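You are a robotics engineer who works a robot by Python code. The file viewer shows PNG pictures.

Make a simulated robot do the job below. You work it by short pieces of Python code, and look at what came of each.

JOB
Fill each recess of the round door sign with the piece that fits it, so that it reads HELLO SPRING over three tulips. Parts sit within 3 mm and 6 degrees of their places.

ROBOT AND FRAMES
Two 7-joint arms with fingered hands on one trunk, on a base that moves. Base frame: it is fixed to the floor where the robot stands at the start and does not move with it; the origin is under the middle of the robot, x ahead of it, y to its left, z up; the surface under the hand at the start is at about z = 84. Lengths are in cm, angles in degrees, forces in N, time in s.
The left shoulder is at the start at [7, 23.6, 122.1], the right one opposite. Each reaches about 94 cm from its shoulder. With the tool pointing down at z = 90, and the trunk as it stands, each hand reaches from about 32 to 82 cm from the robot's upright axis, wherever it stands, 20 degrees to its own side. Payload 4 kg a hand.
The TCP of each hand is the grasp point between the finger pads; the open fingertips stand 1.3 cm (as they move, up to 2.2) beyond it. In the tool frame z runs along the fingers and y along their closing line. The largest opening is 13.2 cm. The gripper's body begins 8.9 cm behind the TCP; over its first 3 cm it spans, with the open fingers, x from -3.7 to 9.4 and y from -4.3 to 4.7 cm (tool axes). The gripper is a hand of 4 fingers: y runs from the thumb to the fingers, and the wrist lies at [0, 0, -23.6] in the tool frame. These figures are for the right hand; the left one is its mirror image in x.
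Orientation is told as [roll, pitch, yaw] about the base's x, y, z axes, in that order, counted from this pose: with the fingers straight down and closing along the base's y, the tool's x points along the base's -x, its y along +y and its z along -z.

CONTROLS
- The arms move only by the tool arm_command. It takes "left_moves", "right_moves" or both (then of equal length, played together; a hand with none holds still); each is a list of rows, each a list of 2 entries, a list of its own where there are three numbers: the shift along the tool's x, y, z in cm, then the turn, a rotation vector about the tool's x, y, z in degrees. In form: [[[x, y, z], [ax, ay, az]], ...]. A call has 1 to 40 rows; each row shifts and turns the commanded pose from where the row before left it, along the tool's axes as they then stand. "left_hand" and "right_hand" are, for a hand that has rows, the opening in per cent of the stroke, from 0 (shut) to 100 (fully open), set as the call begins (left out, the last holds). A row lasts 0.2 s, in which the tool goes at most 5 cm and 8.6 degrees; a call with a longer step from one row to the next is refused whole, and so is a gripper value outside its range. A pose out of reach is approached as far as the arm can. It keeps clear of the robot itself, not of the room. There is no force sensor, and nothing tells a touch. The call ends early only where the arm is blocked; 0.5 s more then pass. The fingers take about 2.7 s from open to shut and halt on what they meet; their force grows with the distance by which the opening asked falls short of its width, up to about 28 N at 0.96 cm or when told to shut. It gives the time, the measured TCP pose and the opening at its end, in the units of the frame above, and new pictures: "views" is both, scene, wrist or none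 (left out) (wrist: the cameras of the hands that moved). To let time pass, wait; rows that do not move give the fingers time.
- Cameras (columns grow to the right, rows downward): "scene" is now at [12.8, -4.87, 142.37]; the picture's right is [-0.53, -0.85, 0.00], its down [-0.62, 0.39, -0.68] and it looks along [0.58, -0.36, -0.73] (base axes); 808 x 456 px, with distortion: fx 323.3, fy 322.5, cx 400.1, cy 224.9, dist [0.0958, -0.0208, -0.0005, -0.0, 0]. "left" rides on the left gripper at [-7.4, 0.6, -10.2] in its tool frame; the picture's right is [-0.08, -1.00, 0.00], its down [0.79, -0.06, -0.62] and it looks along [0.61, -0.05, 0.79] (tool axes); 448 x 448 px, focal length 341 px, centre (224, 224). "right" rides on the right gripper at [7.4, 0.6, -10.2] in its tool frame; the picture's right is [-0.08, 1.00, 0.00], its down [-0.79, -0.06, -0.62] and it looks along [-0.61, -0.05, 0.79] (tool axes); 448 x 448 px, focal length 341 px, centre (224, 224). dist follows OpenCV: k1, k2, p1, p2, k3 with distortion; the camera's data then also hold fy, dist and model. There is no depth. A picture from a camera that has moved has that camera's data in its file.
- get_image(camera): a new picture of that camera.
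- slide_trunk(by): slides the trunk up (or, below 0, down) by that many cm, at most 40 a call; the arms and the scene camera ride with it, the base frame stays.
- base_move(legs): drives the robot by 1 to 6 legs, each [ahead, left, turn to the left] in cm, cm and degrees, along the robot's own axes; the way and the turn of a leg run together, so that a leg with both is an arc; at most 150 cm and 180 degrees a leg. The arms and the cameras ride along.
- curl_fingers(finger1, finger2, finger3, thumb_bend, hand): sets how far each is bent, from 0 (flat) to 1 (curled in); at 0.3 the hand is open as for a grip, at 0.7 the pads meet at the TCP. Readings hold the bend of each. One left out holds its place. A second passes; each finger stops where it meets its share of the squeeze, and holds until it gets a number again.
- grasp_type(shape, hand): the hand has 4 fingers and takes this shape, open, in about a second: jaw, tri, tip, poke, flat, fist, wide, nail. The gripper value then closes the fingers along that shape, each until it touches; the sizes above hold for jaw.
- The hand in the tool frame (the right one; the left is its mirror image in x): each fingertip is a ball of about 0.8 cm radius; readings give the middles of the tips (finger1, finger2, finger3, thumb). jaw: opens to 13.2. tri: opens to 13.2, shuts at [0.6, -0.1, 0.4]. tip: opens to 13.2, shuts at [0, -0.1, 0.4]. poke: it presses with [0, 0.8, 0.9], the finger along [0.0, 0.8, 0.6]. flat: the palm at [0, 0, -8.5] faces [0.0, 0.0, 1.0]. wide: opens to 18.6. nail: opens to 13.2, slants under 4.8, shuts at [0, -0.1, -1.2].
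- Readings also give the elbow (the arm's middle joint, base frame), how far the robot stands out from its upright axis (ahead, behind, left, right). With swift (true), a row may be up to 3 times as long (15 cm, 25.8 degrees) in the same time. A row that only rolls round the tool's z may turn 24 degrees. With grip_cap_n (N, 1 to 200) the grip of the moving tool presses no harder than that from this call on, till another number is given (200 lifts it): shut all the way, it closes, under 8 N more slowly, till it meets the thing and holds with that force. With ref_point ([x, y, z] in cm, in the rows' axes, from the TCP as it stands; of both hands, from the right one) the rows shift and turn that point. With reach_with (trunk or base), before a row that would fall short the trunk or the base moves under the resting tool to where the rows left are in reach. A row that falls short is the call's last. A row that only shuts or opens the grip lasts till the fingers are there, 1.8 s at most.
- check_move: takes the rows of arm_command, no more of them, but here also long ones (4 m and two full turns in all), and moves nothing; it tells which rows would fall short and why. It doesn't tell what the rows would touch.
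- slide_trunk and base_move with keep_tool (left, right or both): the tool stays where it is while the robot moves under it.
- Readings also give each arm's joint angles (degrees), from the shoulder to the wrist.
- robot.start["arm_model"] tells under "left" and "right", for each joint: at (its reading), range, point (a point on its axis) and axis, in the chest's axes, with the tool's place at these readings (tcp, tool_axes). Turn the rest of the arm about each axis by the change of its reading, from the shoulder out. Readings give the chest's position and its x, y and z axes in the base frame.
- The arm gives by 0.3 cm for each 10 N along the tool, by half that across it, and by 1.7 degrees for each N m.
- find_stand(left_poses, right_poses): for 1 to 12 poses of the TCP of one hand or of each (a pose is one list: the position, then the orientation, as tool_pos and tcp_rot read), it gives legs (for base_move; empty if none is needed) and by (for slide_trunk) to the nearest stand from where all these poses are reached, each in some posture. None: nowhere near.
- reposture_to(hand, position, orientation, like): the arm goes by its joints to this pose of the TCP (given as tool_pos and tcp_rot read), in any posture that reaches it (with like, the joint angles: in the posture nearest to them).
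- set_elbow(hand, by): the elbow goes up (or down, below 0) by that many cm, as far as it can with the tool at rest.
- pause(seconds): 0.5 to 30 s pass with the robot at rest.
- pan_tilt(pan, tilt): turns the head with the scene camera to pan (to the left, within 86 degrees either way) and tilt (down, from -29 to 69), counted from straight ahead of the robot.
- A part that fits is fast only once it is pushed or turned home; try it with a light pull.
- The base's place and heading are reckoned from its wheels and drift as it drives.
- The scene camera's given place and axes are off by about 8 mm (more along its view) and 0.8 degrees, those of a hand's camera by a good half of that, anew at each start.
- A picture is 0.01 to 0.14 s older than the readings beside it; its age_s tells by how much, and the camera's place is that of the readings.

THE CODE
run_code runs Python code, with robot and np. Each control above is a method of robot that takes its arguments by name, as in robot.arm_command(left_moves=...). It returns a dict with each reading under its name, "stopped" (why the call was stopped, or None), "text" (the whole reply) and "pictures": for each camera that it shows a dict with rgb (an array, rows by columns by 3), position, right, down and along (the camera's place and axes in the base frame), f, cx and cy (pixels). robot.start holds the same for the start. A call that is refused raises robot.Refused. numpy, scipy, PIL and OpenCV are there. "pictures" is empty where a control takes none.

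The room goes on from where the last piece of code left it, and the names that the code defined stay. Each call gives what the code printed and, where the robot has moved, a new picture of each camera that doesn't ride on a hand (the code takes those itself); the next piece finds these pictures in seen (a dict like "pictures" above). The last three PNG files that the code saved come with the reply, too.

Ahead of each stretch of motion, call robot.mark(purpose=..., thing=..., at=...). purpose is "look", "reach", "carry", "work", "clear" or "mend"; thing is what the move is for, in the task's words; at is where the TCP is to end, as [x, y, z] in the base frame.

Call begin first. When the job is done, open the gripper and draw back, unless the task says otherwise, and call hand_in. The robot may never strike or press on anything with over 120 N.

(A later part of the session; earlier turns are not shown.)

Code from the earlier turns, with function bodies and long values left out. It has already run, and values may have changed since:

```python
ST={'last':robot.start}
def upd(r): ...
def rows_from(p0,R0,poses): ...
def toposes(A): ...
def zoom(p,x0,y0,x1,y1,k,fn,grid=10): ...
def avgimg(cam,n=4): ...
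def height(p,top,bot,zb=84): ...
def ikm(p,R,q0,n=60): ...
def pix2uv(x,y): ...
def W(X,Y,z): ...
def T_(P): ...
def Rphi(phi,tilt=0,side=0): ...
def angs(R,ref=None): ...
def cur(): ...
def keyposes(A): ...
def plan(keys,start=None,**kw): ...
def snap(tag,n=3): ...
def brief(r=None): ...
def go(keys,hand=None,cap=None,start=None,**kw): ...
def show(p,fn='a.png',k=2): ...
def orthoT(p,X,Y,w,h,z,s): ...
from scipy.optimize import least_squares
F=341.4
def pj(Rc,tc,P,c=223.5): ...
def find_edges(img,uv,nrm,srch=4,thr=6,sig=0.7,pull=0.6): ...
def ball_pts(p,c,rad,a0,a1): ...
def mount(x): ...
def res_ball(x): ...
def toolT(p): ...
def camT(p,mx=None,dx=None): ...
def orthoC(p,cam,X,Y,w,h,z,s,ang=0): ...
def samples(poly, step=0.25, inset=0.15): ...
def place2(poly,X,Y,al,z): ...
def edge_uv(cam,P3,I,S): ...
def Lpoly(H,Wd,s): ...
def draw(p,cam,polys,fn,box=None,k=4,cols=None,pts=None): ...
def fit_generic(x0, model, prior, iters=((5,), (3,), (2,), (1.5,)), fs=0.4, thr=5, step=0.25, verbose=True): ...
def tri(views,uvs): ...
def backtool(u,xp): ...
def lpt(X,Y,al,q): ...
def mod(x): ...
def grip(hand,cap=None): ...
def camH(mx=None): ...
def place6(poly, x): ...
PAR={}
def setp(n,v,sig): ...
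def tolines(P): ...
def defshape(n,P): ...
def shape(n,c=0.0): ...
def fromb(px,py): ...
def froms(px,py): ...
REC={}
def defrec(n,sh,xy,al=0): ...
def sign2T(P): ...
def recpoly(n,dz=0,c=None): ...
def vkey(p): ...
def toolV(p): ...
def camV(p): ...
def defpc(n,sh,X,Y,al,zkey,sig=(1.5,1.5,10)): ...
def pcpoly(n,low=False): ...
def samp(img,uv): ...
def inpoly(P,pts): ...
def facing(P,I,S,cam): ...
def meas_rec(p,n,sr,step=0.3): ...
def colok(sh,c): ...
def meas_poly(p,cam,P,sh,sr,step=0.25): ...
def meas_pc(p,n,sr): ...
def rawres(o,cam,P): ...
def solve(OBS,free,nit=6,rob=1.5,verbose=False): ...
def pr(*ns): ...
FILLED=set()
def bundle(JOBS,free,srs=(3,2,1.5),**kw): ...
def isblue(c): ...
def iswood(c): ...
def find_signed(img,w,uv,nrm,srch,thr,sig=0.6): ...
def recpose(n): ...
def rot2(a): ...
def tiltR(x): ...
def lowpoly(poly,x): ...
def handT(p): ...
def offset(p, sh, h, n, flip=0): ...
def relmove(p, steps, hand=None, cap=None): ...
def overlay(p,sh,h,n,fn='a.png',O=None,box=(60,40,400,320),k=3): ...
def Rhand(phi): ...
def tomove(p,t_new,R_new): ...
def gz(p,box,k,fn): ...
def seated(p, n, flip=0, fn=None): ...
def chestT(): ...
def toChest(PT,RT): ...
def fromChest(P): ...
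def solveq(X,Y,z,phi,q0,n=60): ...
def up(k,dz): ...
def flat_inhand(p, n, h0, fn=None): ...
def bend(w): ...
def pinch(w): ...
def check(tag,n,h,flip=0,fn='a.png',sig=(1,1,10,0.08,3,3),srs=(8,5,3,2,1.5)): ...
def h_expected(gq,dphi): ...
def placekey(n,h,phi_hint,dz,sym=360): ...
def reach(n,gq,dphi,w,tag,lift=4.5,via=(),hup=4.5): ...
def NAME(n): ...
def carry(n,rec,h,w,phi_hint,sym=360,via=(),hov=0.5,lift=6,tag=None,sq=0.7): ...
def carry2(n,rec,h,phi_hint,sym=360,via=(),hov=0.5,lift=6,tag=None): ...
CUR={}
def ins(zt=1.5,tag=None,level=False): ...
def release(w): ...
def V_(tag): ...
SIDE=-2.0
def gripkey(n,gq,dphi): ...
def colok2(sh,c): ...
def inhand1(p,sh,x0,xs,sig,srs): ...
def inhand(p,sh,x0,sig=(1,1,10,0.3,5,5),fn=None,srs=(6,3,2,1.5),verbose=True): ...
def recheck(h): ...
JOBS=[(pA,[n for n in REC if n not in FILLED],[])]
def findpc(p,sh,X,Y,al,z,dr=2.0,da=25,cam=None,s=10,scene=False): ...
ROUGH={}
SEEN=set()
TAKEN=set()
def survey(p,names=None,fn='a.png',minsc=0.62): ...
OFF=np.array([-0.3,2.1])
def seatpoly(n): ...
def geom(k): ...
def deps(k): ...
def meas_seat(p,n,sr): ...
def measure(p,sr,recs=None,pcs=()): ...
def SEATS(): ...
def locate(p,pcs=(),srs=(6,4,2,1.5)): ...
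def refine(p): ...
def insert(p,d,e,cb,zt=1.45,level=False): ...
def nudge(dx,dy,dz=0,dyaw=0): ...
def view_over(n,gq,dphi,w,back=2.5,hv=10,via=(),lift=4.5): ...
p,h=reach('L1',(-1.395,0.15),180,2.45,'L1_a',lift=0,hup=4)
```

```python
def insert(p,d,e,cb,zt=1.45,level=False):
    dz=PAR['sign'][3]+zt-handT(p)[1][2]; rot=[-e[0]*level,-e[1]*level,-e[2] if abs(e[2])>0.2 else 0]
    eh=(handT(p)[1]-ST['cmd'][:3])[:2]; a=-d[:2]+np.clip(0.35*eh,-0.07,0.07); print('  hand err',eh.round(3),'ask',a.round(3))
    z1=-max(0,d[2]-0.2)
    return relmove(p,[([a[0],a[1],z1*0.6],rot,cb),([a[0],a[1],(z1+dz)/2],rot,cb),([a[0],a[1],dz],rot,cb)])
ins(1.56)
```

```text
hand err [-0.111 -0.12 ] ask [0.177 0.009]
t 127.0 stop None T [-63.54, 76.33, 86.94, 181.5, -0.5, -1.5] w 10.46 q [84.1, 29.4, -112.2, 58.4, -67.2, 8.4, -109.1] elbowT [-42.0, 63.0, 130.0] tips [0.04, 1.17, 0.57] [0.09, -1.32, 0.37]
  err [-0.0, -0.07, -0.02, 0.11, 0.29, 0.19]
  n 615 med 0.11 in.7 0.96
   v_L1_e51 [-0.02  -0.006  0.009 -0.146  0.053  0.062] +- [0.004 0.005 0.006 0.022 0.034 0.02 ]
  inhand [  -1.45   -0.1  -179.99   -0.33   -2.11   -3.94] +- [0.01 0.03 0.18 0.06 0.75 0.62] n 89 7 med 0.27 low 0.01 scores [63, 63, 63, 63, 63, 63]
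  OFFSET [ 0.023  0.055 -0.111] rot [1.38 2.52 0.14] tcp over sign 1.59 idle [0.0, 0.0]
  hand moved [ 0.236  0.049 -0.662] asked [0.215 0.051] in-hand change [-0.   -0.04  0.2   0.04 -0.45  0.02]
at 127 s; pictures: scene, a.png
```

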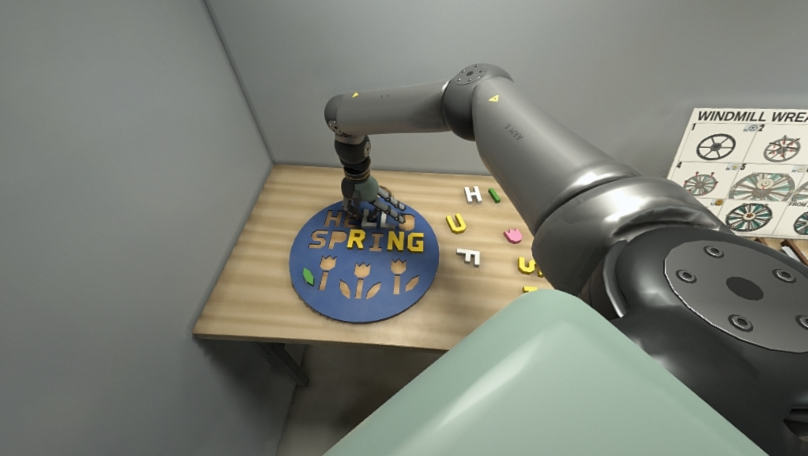

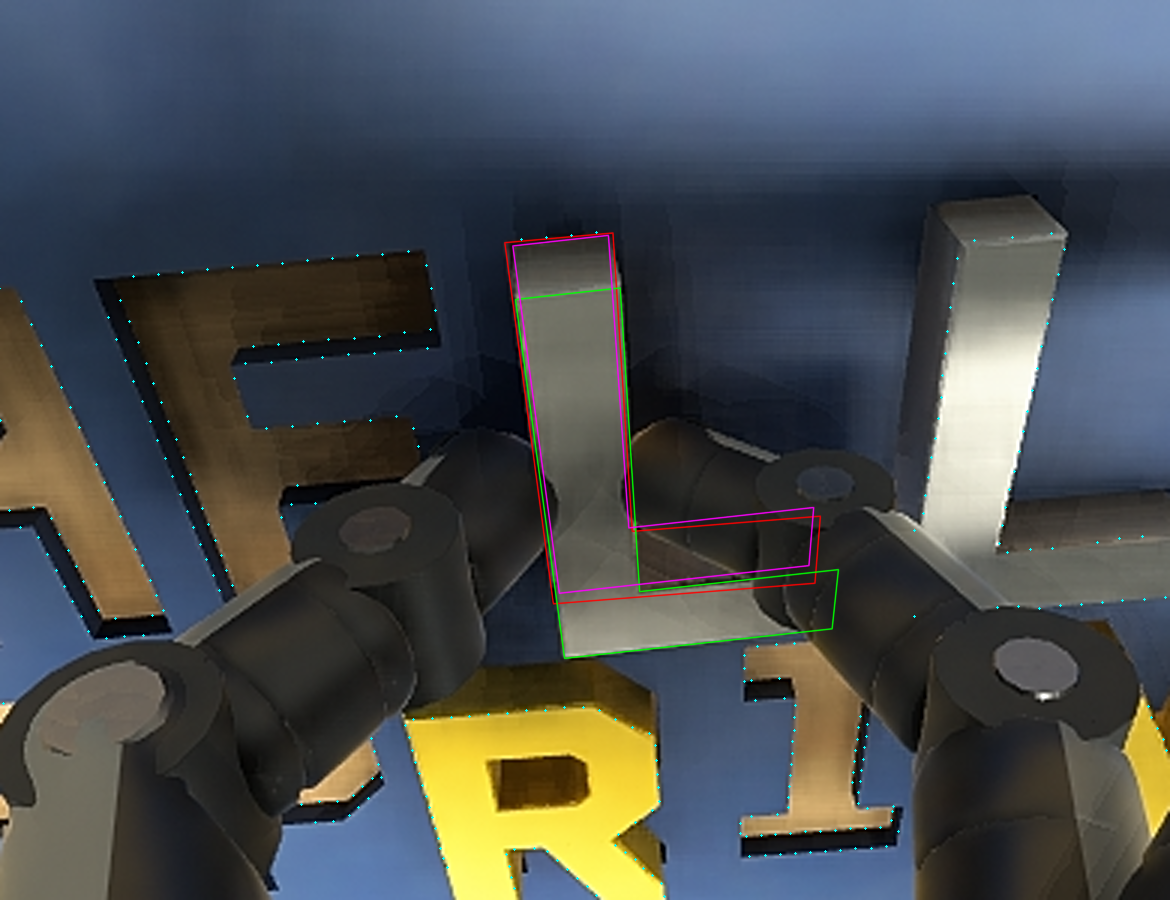

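```python
if release(1.17+0.6):
    refine(CUR['pf'])
    p,h=reach('H',(0,0),0,5.3,'H_a')
```

```text
pinch t 128.3 [0.0, 0.64, 0.0, 0.64] gap 1.9 [-0.03  1.76  0.59] [-0.07 -1.9   0.44]
  n 596 med 0.09 in.7 0.97
   v_L1_f52 [-0.076 -0.089 -0.039 -0.082 -0.014 -0.01 ] +- [0.005 0.005 0.006 0.022 0.037 0.02 ]
  hand moved [-0.051 -0.033  0.022]
  seated L1 dX,dY,dal,dz,rx,ry [-0.02  0.07 -0.01  0.18  0.67  0.04] +- [0.   0.05 0.16 0.07 0.62 0.55] n 110 of 120 med 0.17
  NOT SEATED
at 128 s; pictures: scene, b.png, a.png
```

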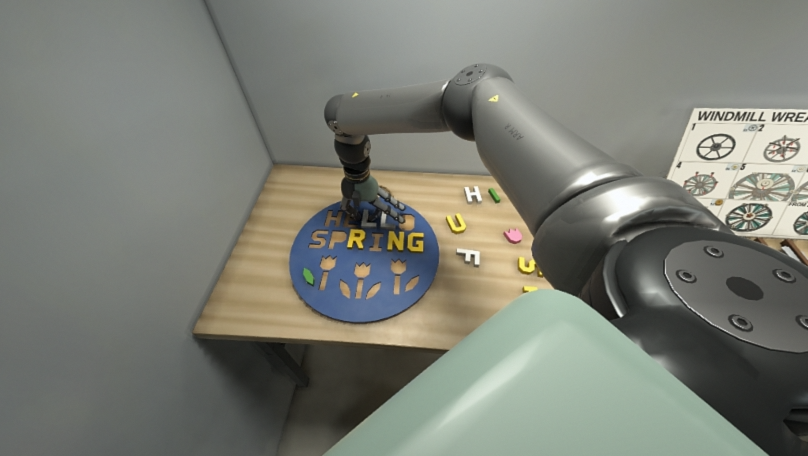

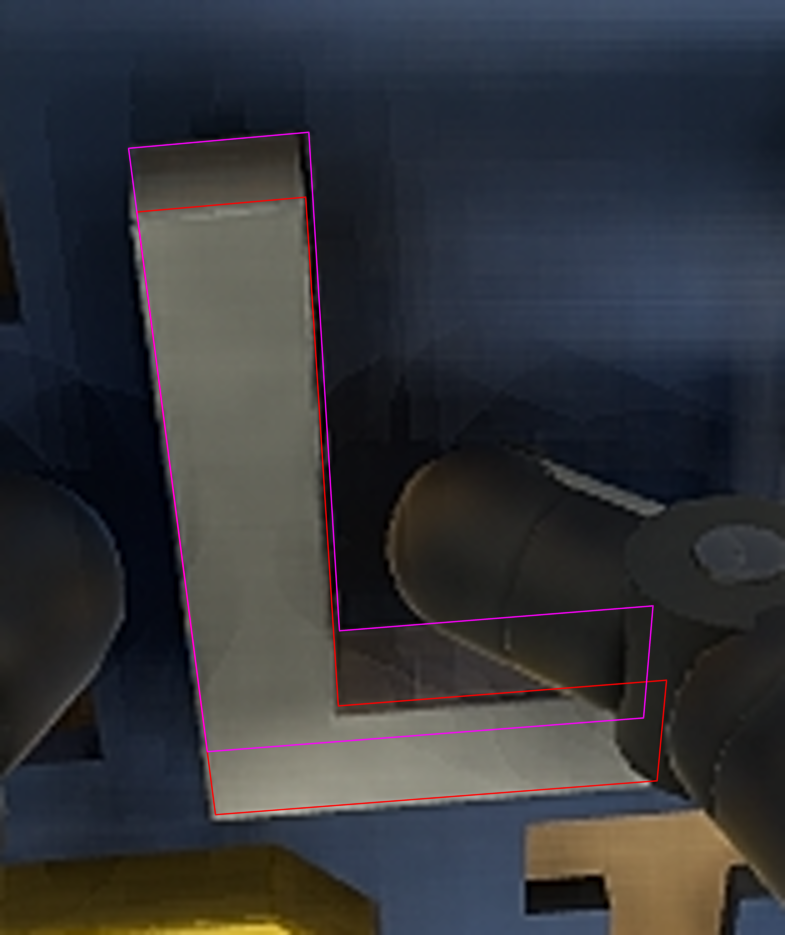

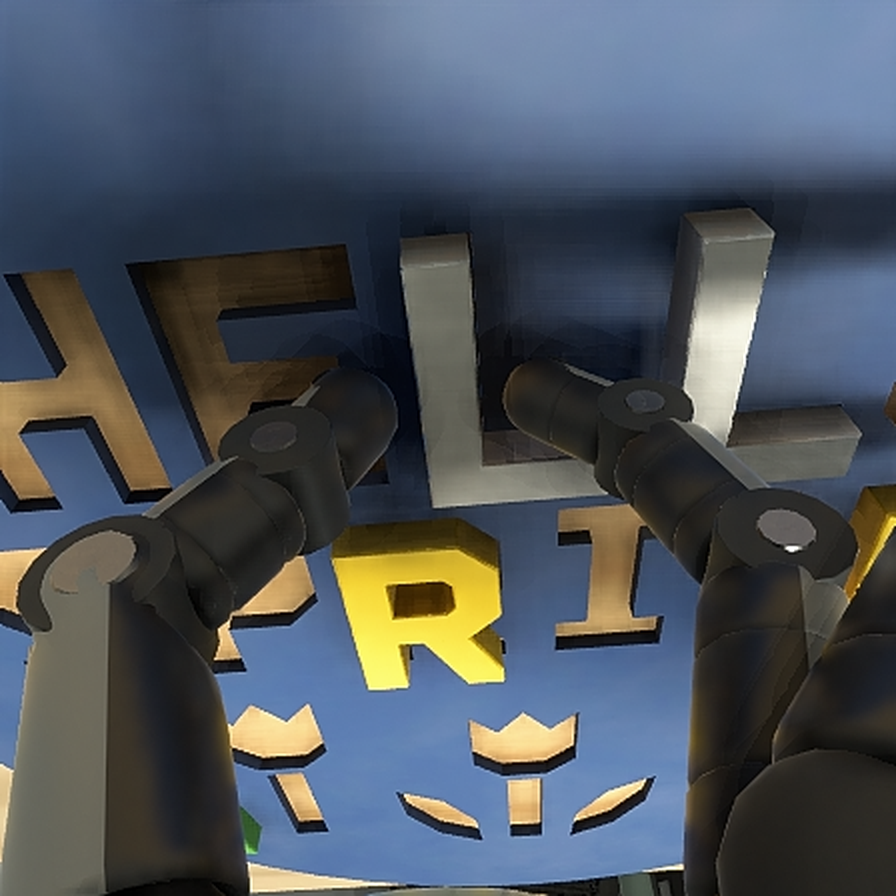

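```python
def seated(p,n,flip=0,fn=None):
    vkey(p); sh=REC[n]; cam=camV(p); P0,al=recpose(n); poly=shape(sh)
    x0=np.array([P0[0],P0[1],al+flip,P0[2]+PAR['prot'][0],0,0]); x=x0.copy()
    for sr in (5,3,2,1.5):
        P=place6(poly,x); I,S,m,nr=meas_poly(p,cam,P,sh,sr,0.15); X,fc=facing(P,I,S,cam); o=dict(I=I,S=S,m=m,n=nr,sd=np.where(fc>0.03,0.8,0.5))
        def res(x):
            e=rawres(o,cam,place6(poly,x))/o['sd']; return np.r_[np.sign(e)*np.sqrt(np.log1p(e*e))*0.6,(x-x0)/np.array([.06,.06,2,.3,4,4])]
        sol=least_squares(res,x,x_scale='jac'); x=sol.x
    e=rawres(o,cam,place6(poly,x)); sd=np.sqrt(np.diag(np.linalg.inv(sol.jac.T@sol.jac)))
    print('  seated',n,'dX,dY,dal,dz,rx,ry',(x-x0).round(2),'+-',sd.round(2),'n',len(e),'of',len(samples(P,0.15,0.15)[0]),'med',np.median(np.abs(e)).round(2))
    if fn: draw(p,cam,[place6(poly,x0),recpoly(n)],fn,k=5,cols=[(255,0,0),(255,0,255)])
    return x-x0
seated(CUR['pf'],'L1'); seated(CUR['pf'],'L2'); seated(CUR['pf'],'R')
FILLED.add('L1'); refine(CUR['pf'])
p,h=reach('H',(0,0),0,5.3,'H_a',via=[[-40,84,91,40,0,-2]])
```

```text
seated L1 dX,dY,dal,dz,rx,ry [-0.02  0.05 -0.02  0.11  0.47  0.07] +- [0.   0.04 0.17 0.06 0.6  0.56] n 110 of 120 med 0.2
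  seated L2 dX,dY,dal,dz,rx,ry [ 0.01  0.02  0.02  0.04 -0.48  0.93] +- [0.04 0.04 0.26 0.07 0.57 0.77] n 81 of 120 med 0.28
  seated R dX,dY,dal,dz,rx,ry [-0.05  0.01  0.04 -0.    0.14  0.18] +- [0.01 0.04 0.27 0.03 0.38 0.65] n 119 of 133 med 0.1
  n 3924 med 0.09 in.7 0.97
t 134.7 stop None T [-33.44, 89.08, 85.92, 9.0, -0.1, -2.1] w 5.29 q [71.0, 56.8, -93.2, 42.6, -68.4, 8.7, 19.4] elbowT [-25.0, 63.0, 127.0] tips [-0.01, 3.46, 0.43] [-0.01, -3.59, 0.24]
  err [-0.02, -0.04, 0.11, -0.05, -0.1, -0.1] 27 rows
  inhand [ 0.13  0.03 -0.08 -0.55  0.21 -1.88] +- [0.   0.02 0.12 0.02 0.28 0.33] n 168 19 med 0.22 low 0.26 scores [124, 124, 124, 124, 124, 124]
  vs expected [ 0.1   0.03 -0.08 -0.09  0.21  0.12]
at 135 s; pictures: scene, b.png, a.png
```

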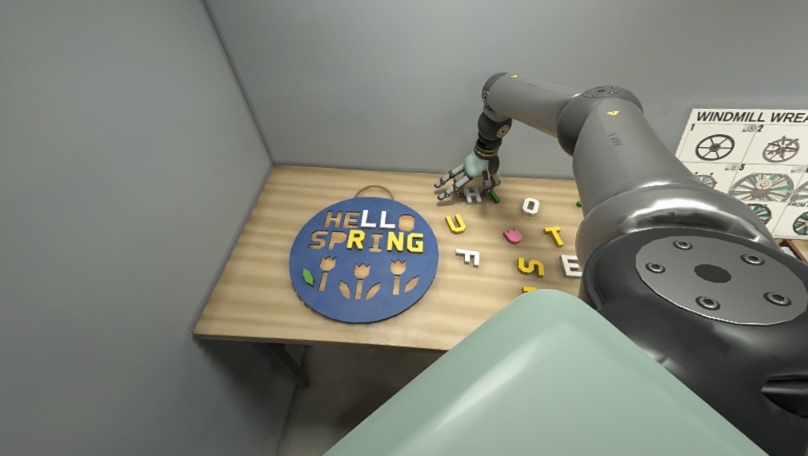

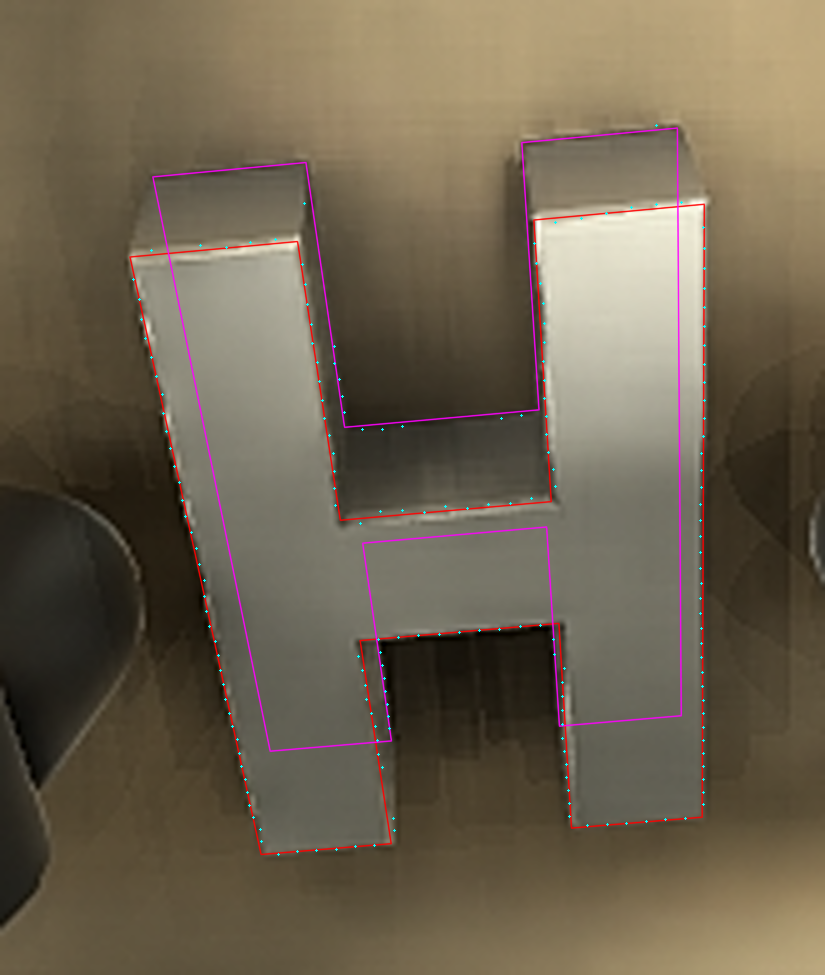

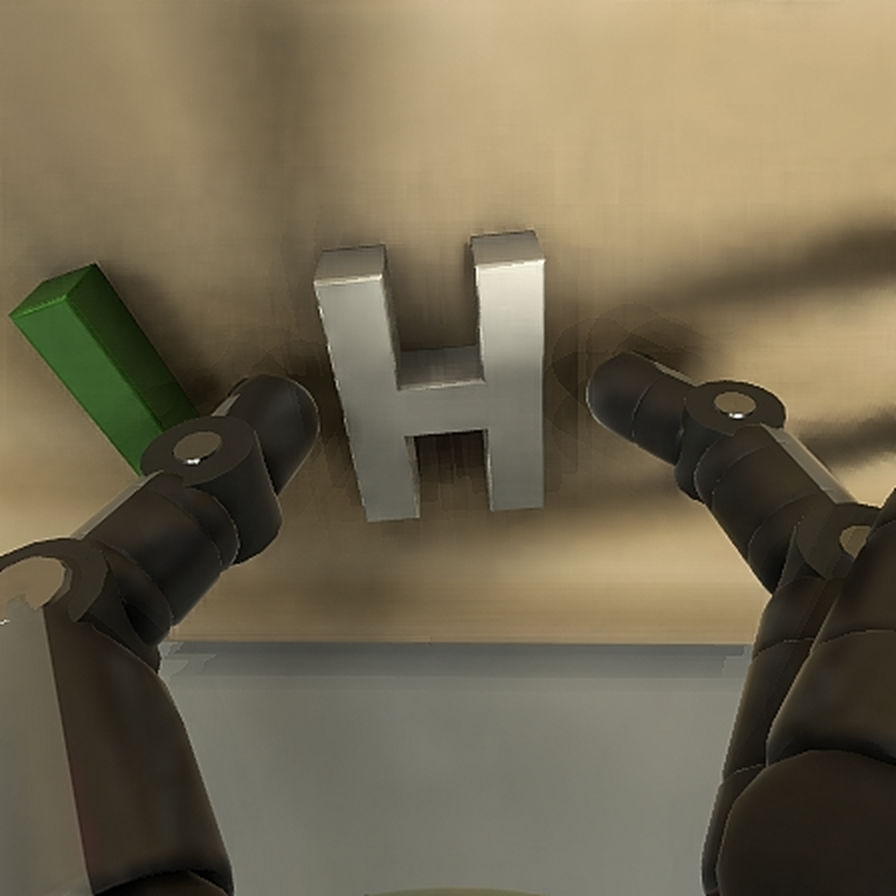

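```python
ZB=0.02
def settle(p,h,gq,dphi,tol=0.07):
    he=h_expected(gq,dphi); dz=h[3]-he[3]
    if dz<-tol or dz>0.17:
        relmove(p,[([0,0,dz],[0,0,0],None)]); h=h.copy(); h[3]=he[3]
    return h
h=settle(p,h,(0,0),0)
TAKEN.add('H')
carry('H','H',h,3.96,1.4)
```

```text
t 135.2 stop None T [-33.53, 89.08, 85.8, 9.0, 0.0, -2.1] w 5.29 q [71.0, 56.6, -93.2, 42.4, -68.4, 8.8, 19.4] elbowT [-24.0, 64.0, 127.0] tips [-0.01, 3.46, 0.43] [-0.01, -3.59, 0.24]
  err [-0.11, -0.04, 0.07, -0.05, 0.0, -0.1]
pinch t 136.4 [0.0, 0.59, 0.0, 0.6] gap 3.52 [-0.05  2.58  0.63] [-0.06 -2.7   0.41]
  inhand [-0.07 -0.04  0.04 -0.55  0.51 -1.67] +- [0.   0.02 0.12 0.02 0.33 0.47] n 158 12 med 0.25 low 0.07 scores [107, 48, 52, 107, 106, 107]
place [-72.31  76.25  87.82   1.39   0.51  -1.67] 0.0
t 140.8 stop None T [-72.38, 76.11, 87.82, 1.4, 0.1, -1.7] w 11.83 q [80.5, 14.6, -105.5, 35.4, -70.3, 9.8, 63.2] elbowT [-50.0, 59.0, 127.0] tips [-0.05, 2.58, 0.63] [-0.06, -2.7, 0.41]
  err [-0.08, -0.13, 0.0, 0.01, -0.41, -0.03] 16 rows
  n 223 med 0.09 in.7 0.95
   v_H_d [ 0.06  -0.012  0.005  0.021 -0.01   0.003] +- [0.006 0.006 0.013 0.098 0.096 0.04 ]
  inhand [-0.07 -0.02  0.17 -0.56  0.65 -1.02] +- [0.01 0.01 0.12 0.02 0.37 0.42] n 144 41 med 0.29 low 0.11 scores [136, 136, 136, 136, 136, 136]
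  OFFSET [-0.074 -0.085  0.473] rot [0.52 0.69 0.17] tcp over sign 2.44 idle [0.0, 0.0]
at 141 s; pictures: scene, b.png, a.png
```

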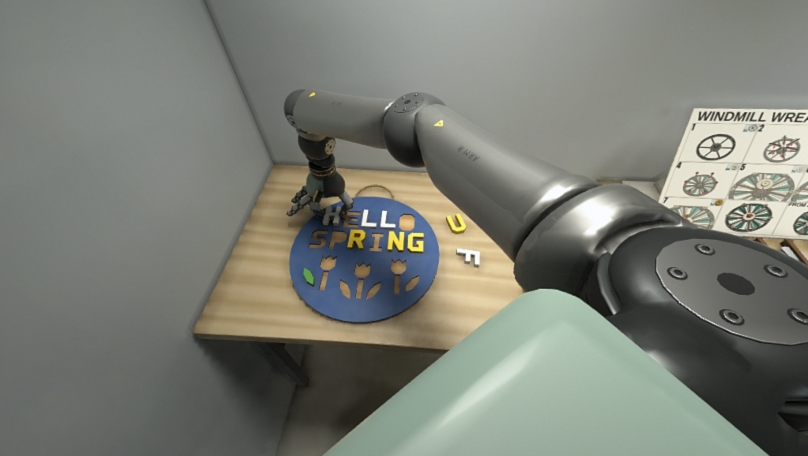

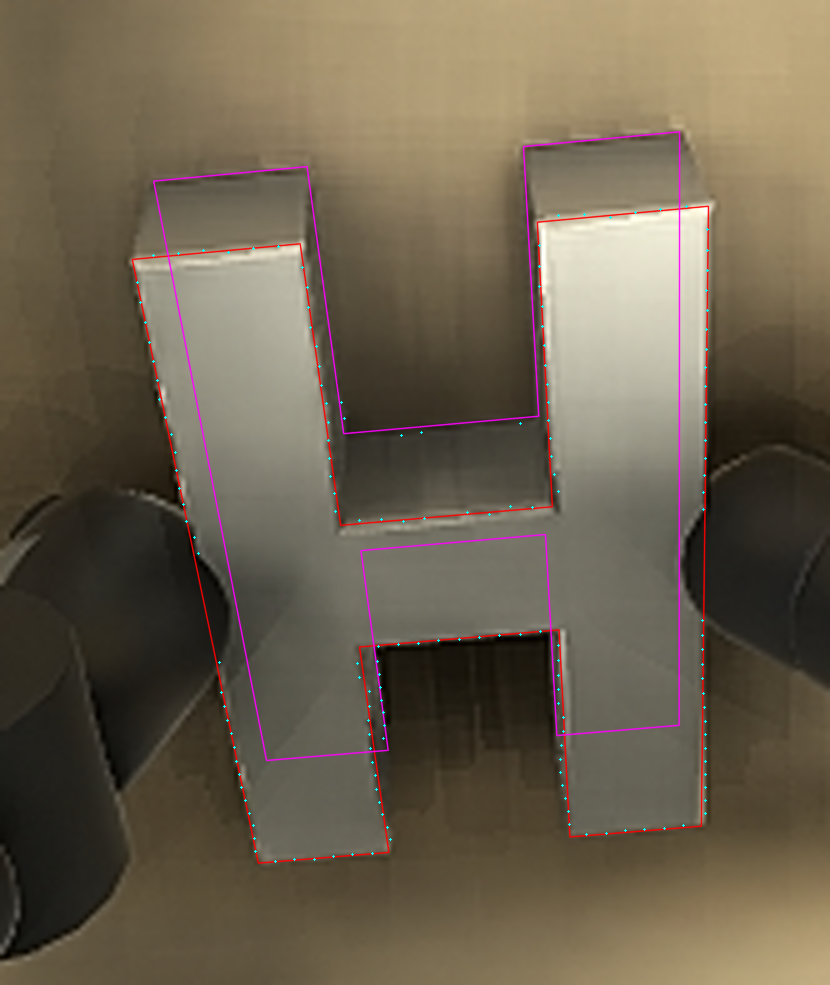

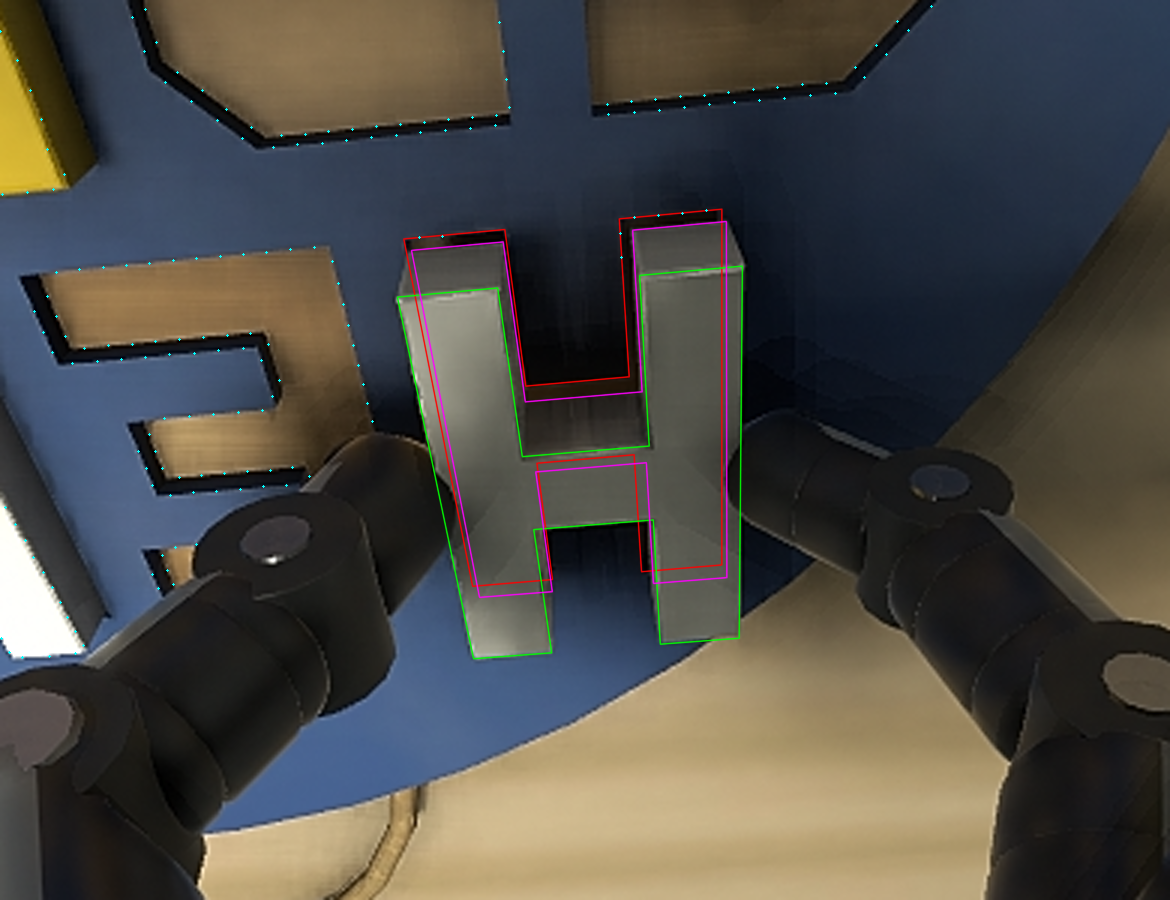

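```python
def finish(w,zt=1.66,op=0.5):
    ins(zt); C=CUR
    if C['d'][2]<-0.1 and np.hypot(*C['e'][:2])<3.5 and np.abs(C['d'][:2]).max()<0.11:
        if release(w+op): refine(CUR['pf']); return True
    else: print('  NOT IN')
    return False
if finish(3.96):
    view_over('E',(-0.7,0),90,7.1,back=3.5)
```

```text
hand err [-0.059 -0.12 ] ask [0.054 0.043]
t 141.7 stop None T [-72.42, 76.2, 87.15, 1.5, 0.1, -1.7] w 11.83 q [79.8, 13.7, -106.1, 33.5, -69.6, 10.4, 62.5] elbowT [-50.0, 59.0, 127.0] tips [-0.05, 2.58, 0.63] [-0.06, -2.7, 0.41]
  err [-0.17, -0.08, 0.11, 0.11, -0.41, -0.03]
  n 199 med 0.09 in.7 0.95
   v_H_e56 [ 0.068 -0.064  0.057 -0.001 -0.    -0.043] +- [0.006 0.006 0.013 0.099 0.095 0.04 ]
  inhand [-0.06  0.02 -0.06 -0.59  0.27 -1.66] +- [0.   0.02 0.12 0.02 0.37 0.37] n 150 33 med 0.27 low -0.1 scores [131, 131, 131, 131, 131, 131]
  OFFSET [-0.059  0.006 -0.244] rot [0.16 0.08 0.01] tcp over sign 1.76 idle [0.0, 0.0]
  hand moved [-0.004  0.056 -0.685] asked [0.074 0.085] in-hand change [ 0.01  0.04 -0.23 -0.03 -0.38 -0.64]
pinch t 142.9 [0.0, 0.56, 0.0, 0.56] gap 4.86 [0.01 3.26 0.5 ] [ 0.04 -3.36  0.32]
  n 197 med 0.1 in.7 0.94
   v_H_f57 [ 0.072 -0.067  0.058  0.001 -0.006 -0.023] +- [0.006 0.006 0.013 0.096 0.094 0.041]
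  hand moved [0.035 0.008 0.001]
  seated H dX,dY,dal,dz,rx,ry [ 0.06 -0.01  0.4  -0.01  0.38  0.36] +- [0.01 0.02 0.14 0.02 0.36 0.61] n 172 of 172 med 0.29
  SEATED
  n 4204 med 0.09 in.7 0.97
t 148.0 stop None T [-8.12, 66.66, 95.87, 90.0, 0.0, -1.7] w 7.08 q [71.9, 115.6, -94.0, 102.5, -69.9, 4.0, -62.0] elbowT [0.0, 43.0, 137.0] tips [-0.08, 4.29, 0.44] [0.01, -4.49, 0.37]
  err [-0.03, -0.22, 0.07, 0.0, 0.0, 0.3] 20 rows
  find E [  0.89 -10.59  66.78   0.  ] shift 0.3 -0.1
  find tu3 [  0.   -26.71  51.82  94.  ] shift -1.5 1.5
  n 4734 med 0.1 in.7 0.97
   zA [85.295] +- [0.037]
   p_tu1 [-23.317  74.934  26.288] +- [0.04  0.036 0.343]
   p_S [-20.427  65.634  82.396] +- [0.041 0.035 0.306]
   p_E [-10.554  66.824   0.262] +- [0.04  0.04  0.264]
   p_I [-21.673  56.88    0.012] +- [0.046 0.037 0.352]
at 148 s; pictures: scene, b.png, a.png
```

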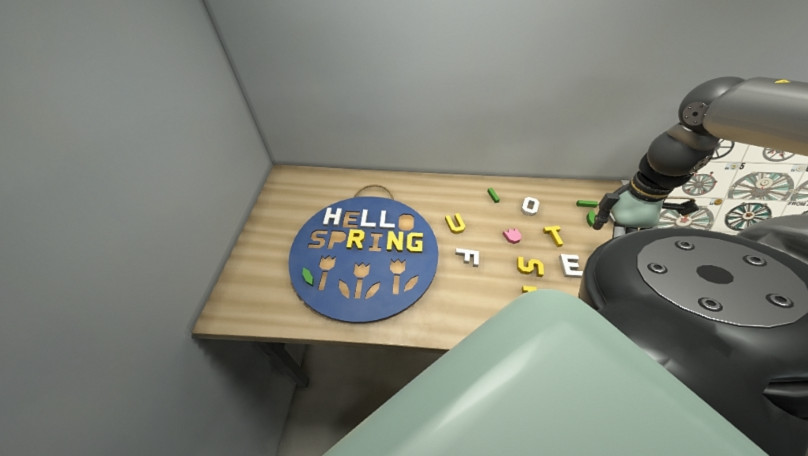

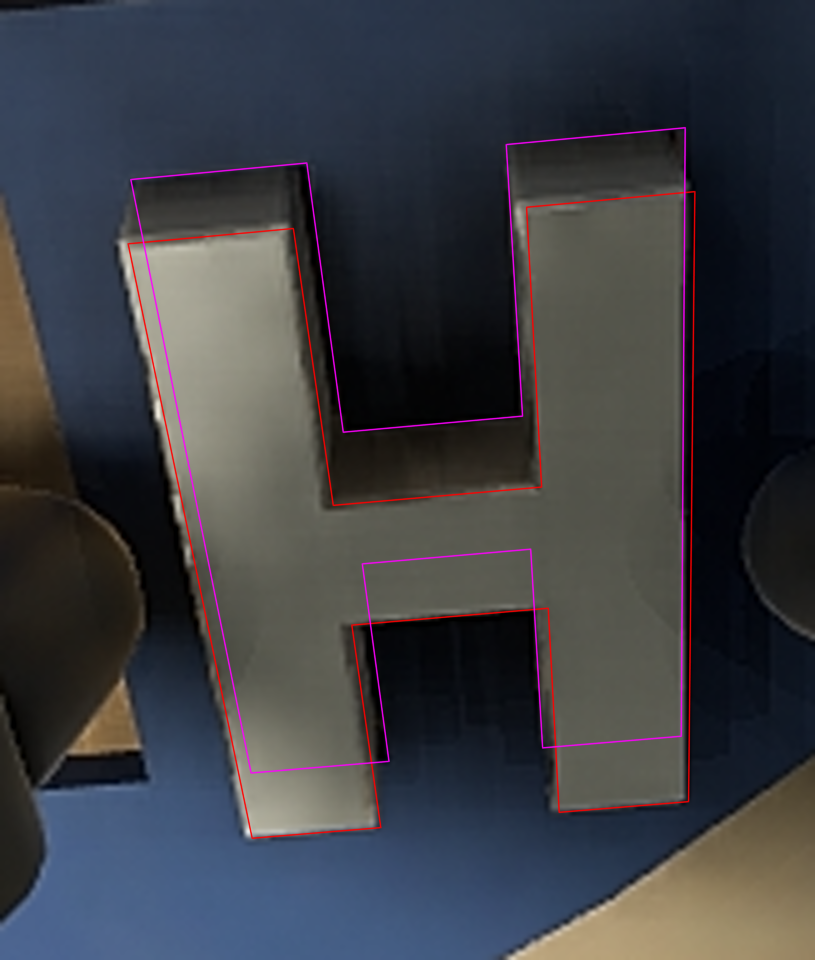

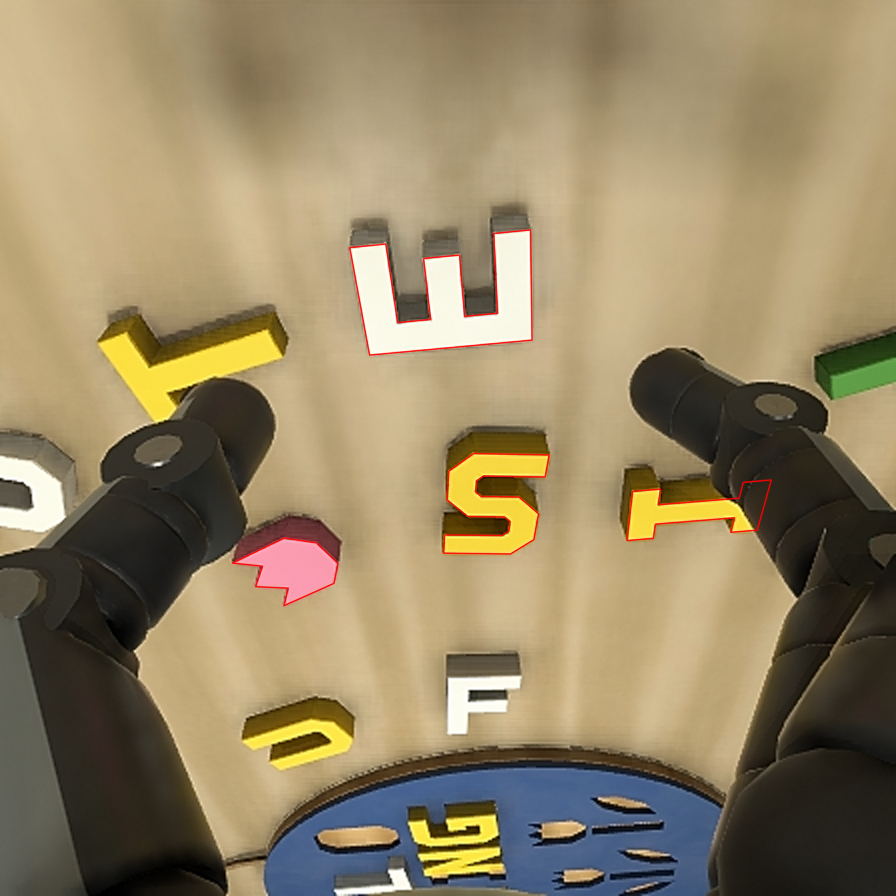

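```python
def backV(p,u,z):
    Rc,tc=camV(p); d=Rc.T@np.r_[(np.array(u)-223.5)/F,1]; return (tc+d*(z-tc[2])/d[2]).round(2)
p=V_('E_0'); print('T foot',backV(p,(143,172),85.3),backV(p,(136,158),85.3))
p,h=reach('E',(-0.7,0),90,6.8,'E_a',lift=0,hup=4)
```

```text
T foot [-11.86  72.49  85.3 ] [-10.75  72.71  85.3 ]
t 149.7 stop None T [-11.3, 66.76, 85.93, 90.0, 0.0, -1.7] w 6.8 q [68.6, 105.2, -108.4, 99.0, -51.9, 0.8, -56.4] elbowT [-2.0, 48.0, 135.0] tips [0.03, 4.22, 0.49] [-0.05, -4.44, 0.4]
  err [-0.05, -0.03, 0.15, -0.26, 0.0, 0.3] 6 rows
  inhand [  0.06  -0.69 -89.85  -0.58  -0.01  -1.79] +- [0.   0.02 0.21 0.02 0.34 0.29] n 169 28 med 0.22 low -0.23 scores [133, 133, 133, 133, 133, 133]
  vs expected [ 0.03  0.01  0.15 -0.12 -0.01  0.21]
at 150 s; pictures: scene, b.png, a.png
```

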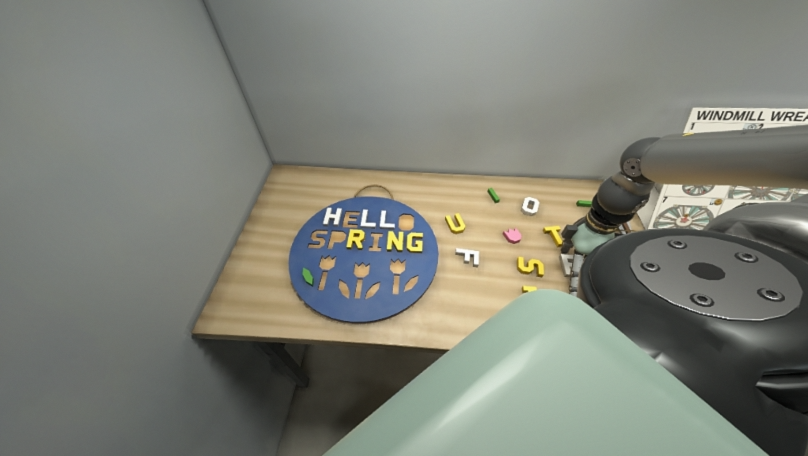

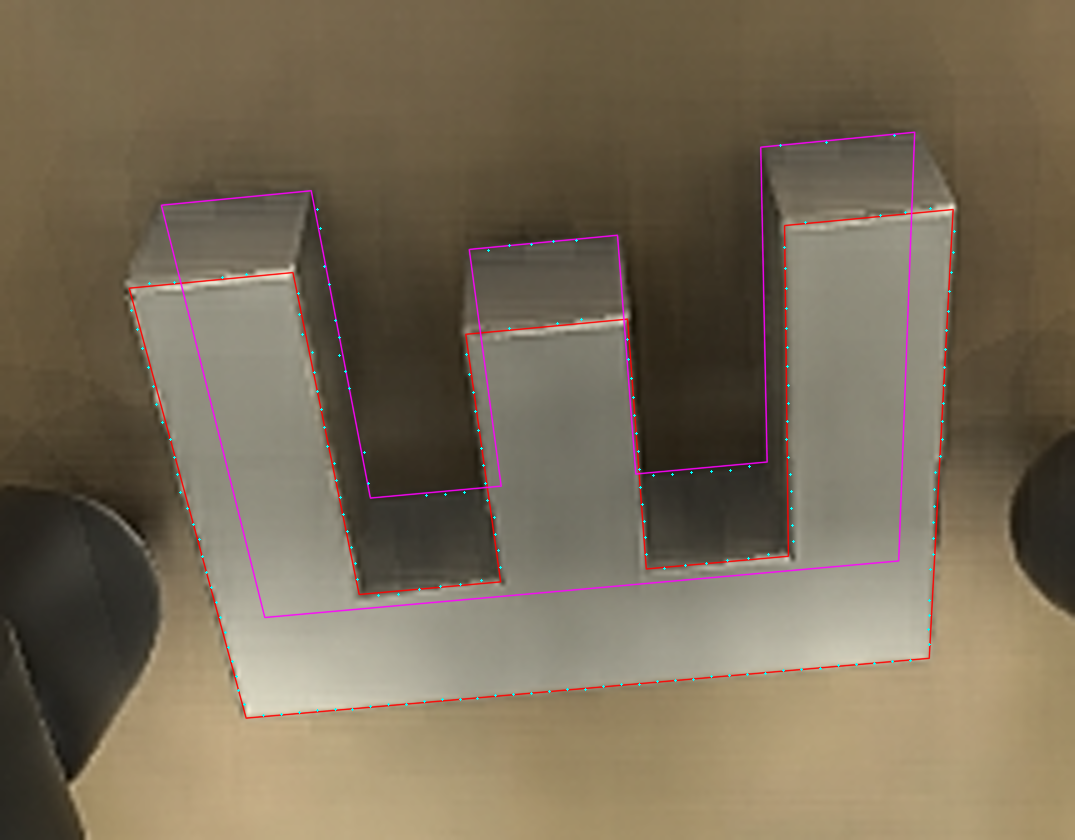

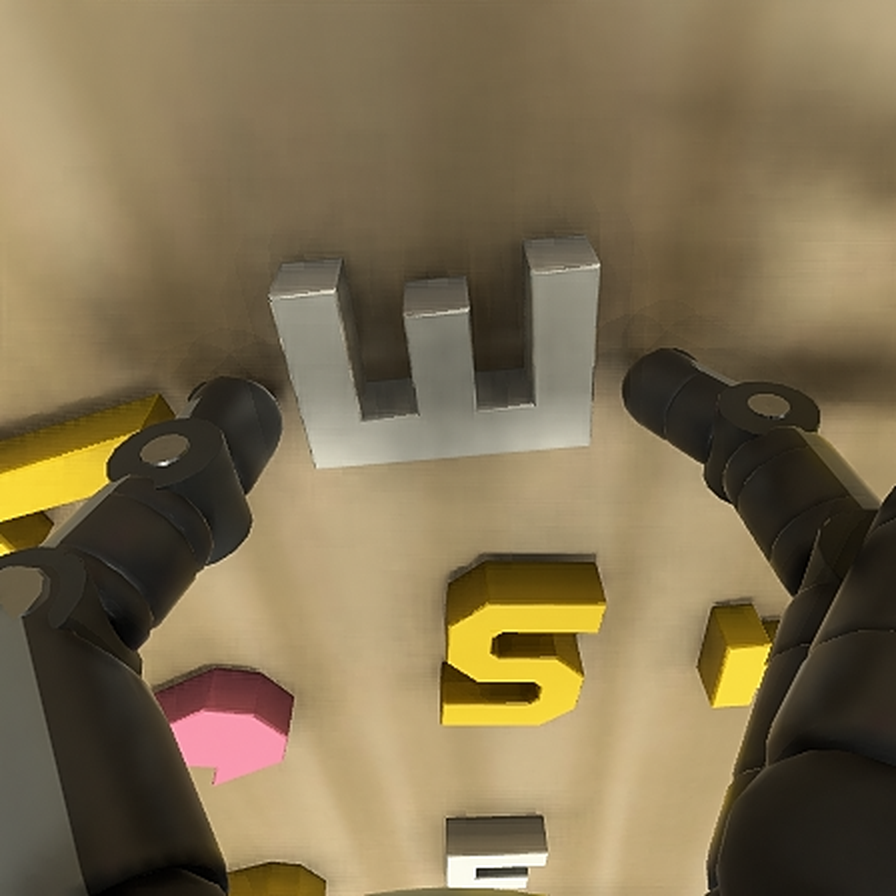

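```python
ZB=-0.06
h=settle(p,h,(-0.7,0),90)
TAKEN.add('E')
carry('E','E',h,5.77,91)
```

```text
t 150.3 stop None T [-11.16, 66.57, 85.72, 90.0, -0.1, -1.7] w 6.8 q [68.5, 105.0, -108.7, 98.9, -51.5, 0.7, -56.4] elbowT [-2.0, 48.0, 135.0] tips [0.03, 4.22, 0.49] [-0.05, -4.44, 0.4]
  err [0.1, -0.22, 0.07, -0.26, -0.1, 0.3]
pinch t 151.5 [0.0, 0.53, 0.0, 0.53] gap 5.34 [-0.02  3.56  0.65] [-0.02 -3.54  0.3 ]
  inhand [ -0.11  -0.7  -89.48  -0.35  -0.07  -2.69] +- [0.   0.02 0.23 0.02 0.44 0.33] n 164 25 med 0.21 low -0.16 scores [126, 128, 70, 126, 126, 73]
place [-68.    76.46  87.6   90.9   -0.07  -2.69] 0.0
t 156.6 stop None T [-68.08, 76.36, 87.77, 91.1, 0.1, -2.3] w 12.76 q [83.9, 20.7, -114.3, 45.8, -67.4, 15.9, -21.1] elbowT [-46.0, 61.0, 129.0] tips [0.05, 3.46, 0.69] [-0.02, -3.54, 0.3]
  err [-0.08, -0.1, 0.17, 0.2, 0.17, 0.39] 20 rows
  n 291 med 0.16 in.7 0.9
   v_E_d [-0.038 -0.01  -0.011  0.029 -0.061  0.034] +- [0.006 0.005 0.013 0.072 0.07  0.038]
  inhand [ -0.03  -0.73 -89.32  -0.34   0.56  -2.38] +- [0.   0.01 0.21 0.02 0.4  0.35] n 163 37 med 0.25 low 0.04 scores [151, 151, 151, 85, 151, 151]
  OFFSET [-0.116 -0.02   0.627] rot [0.02 0.4  0.37] tcp over sign 2.37 idle [0.0, 0.0]
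at 157 s; pictures: scene, b.png, a.png
```

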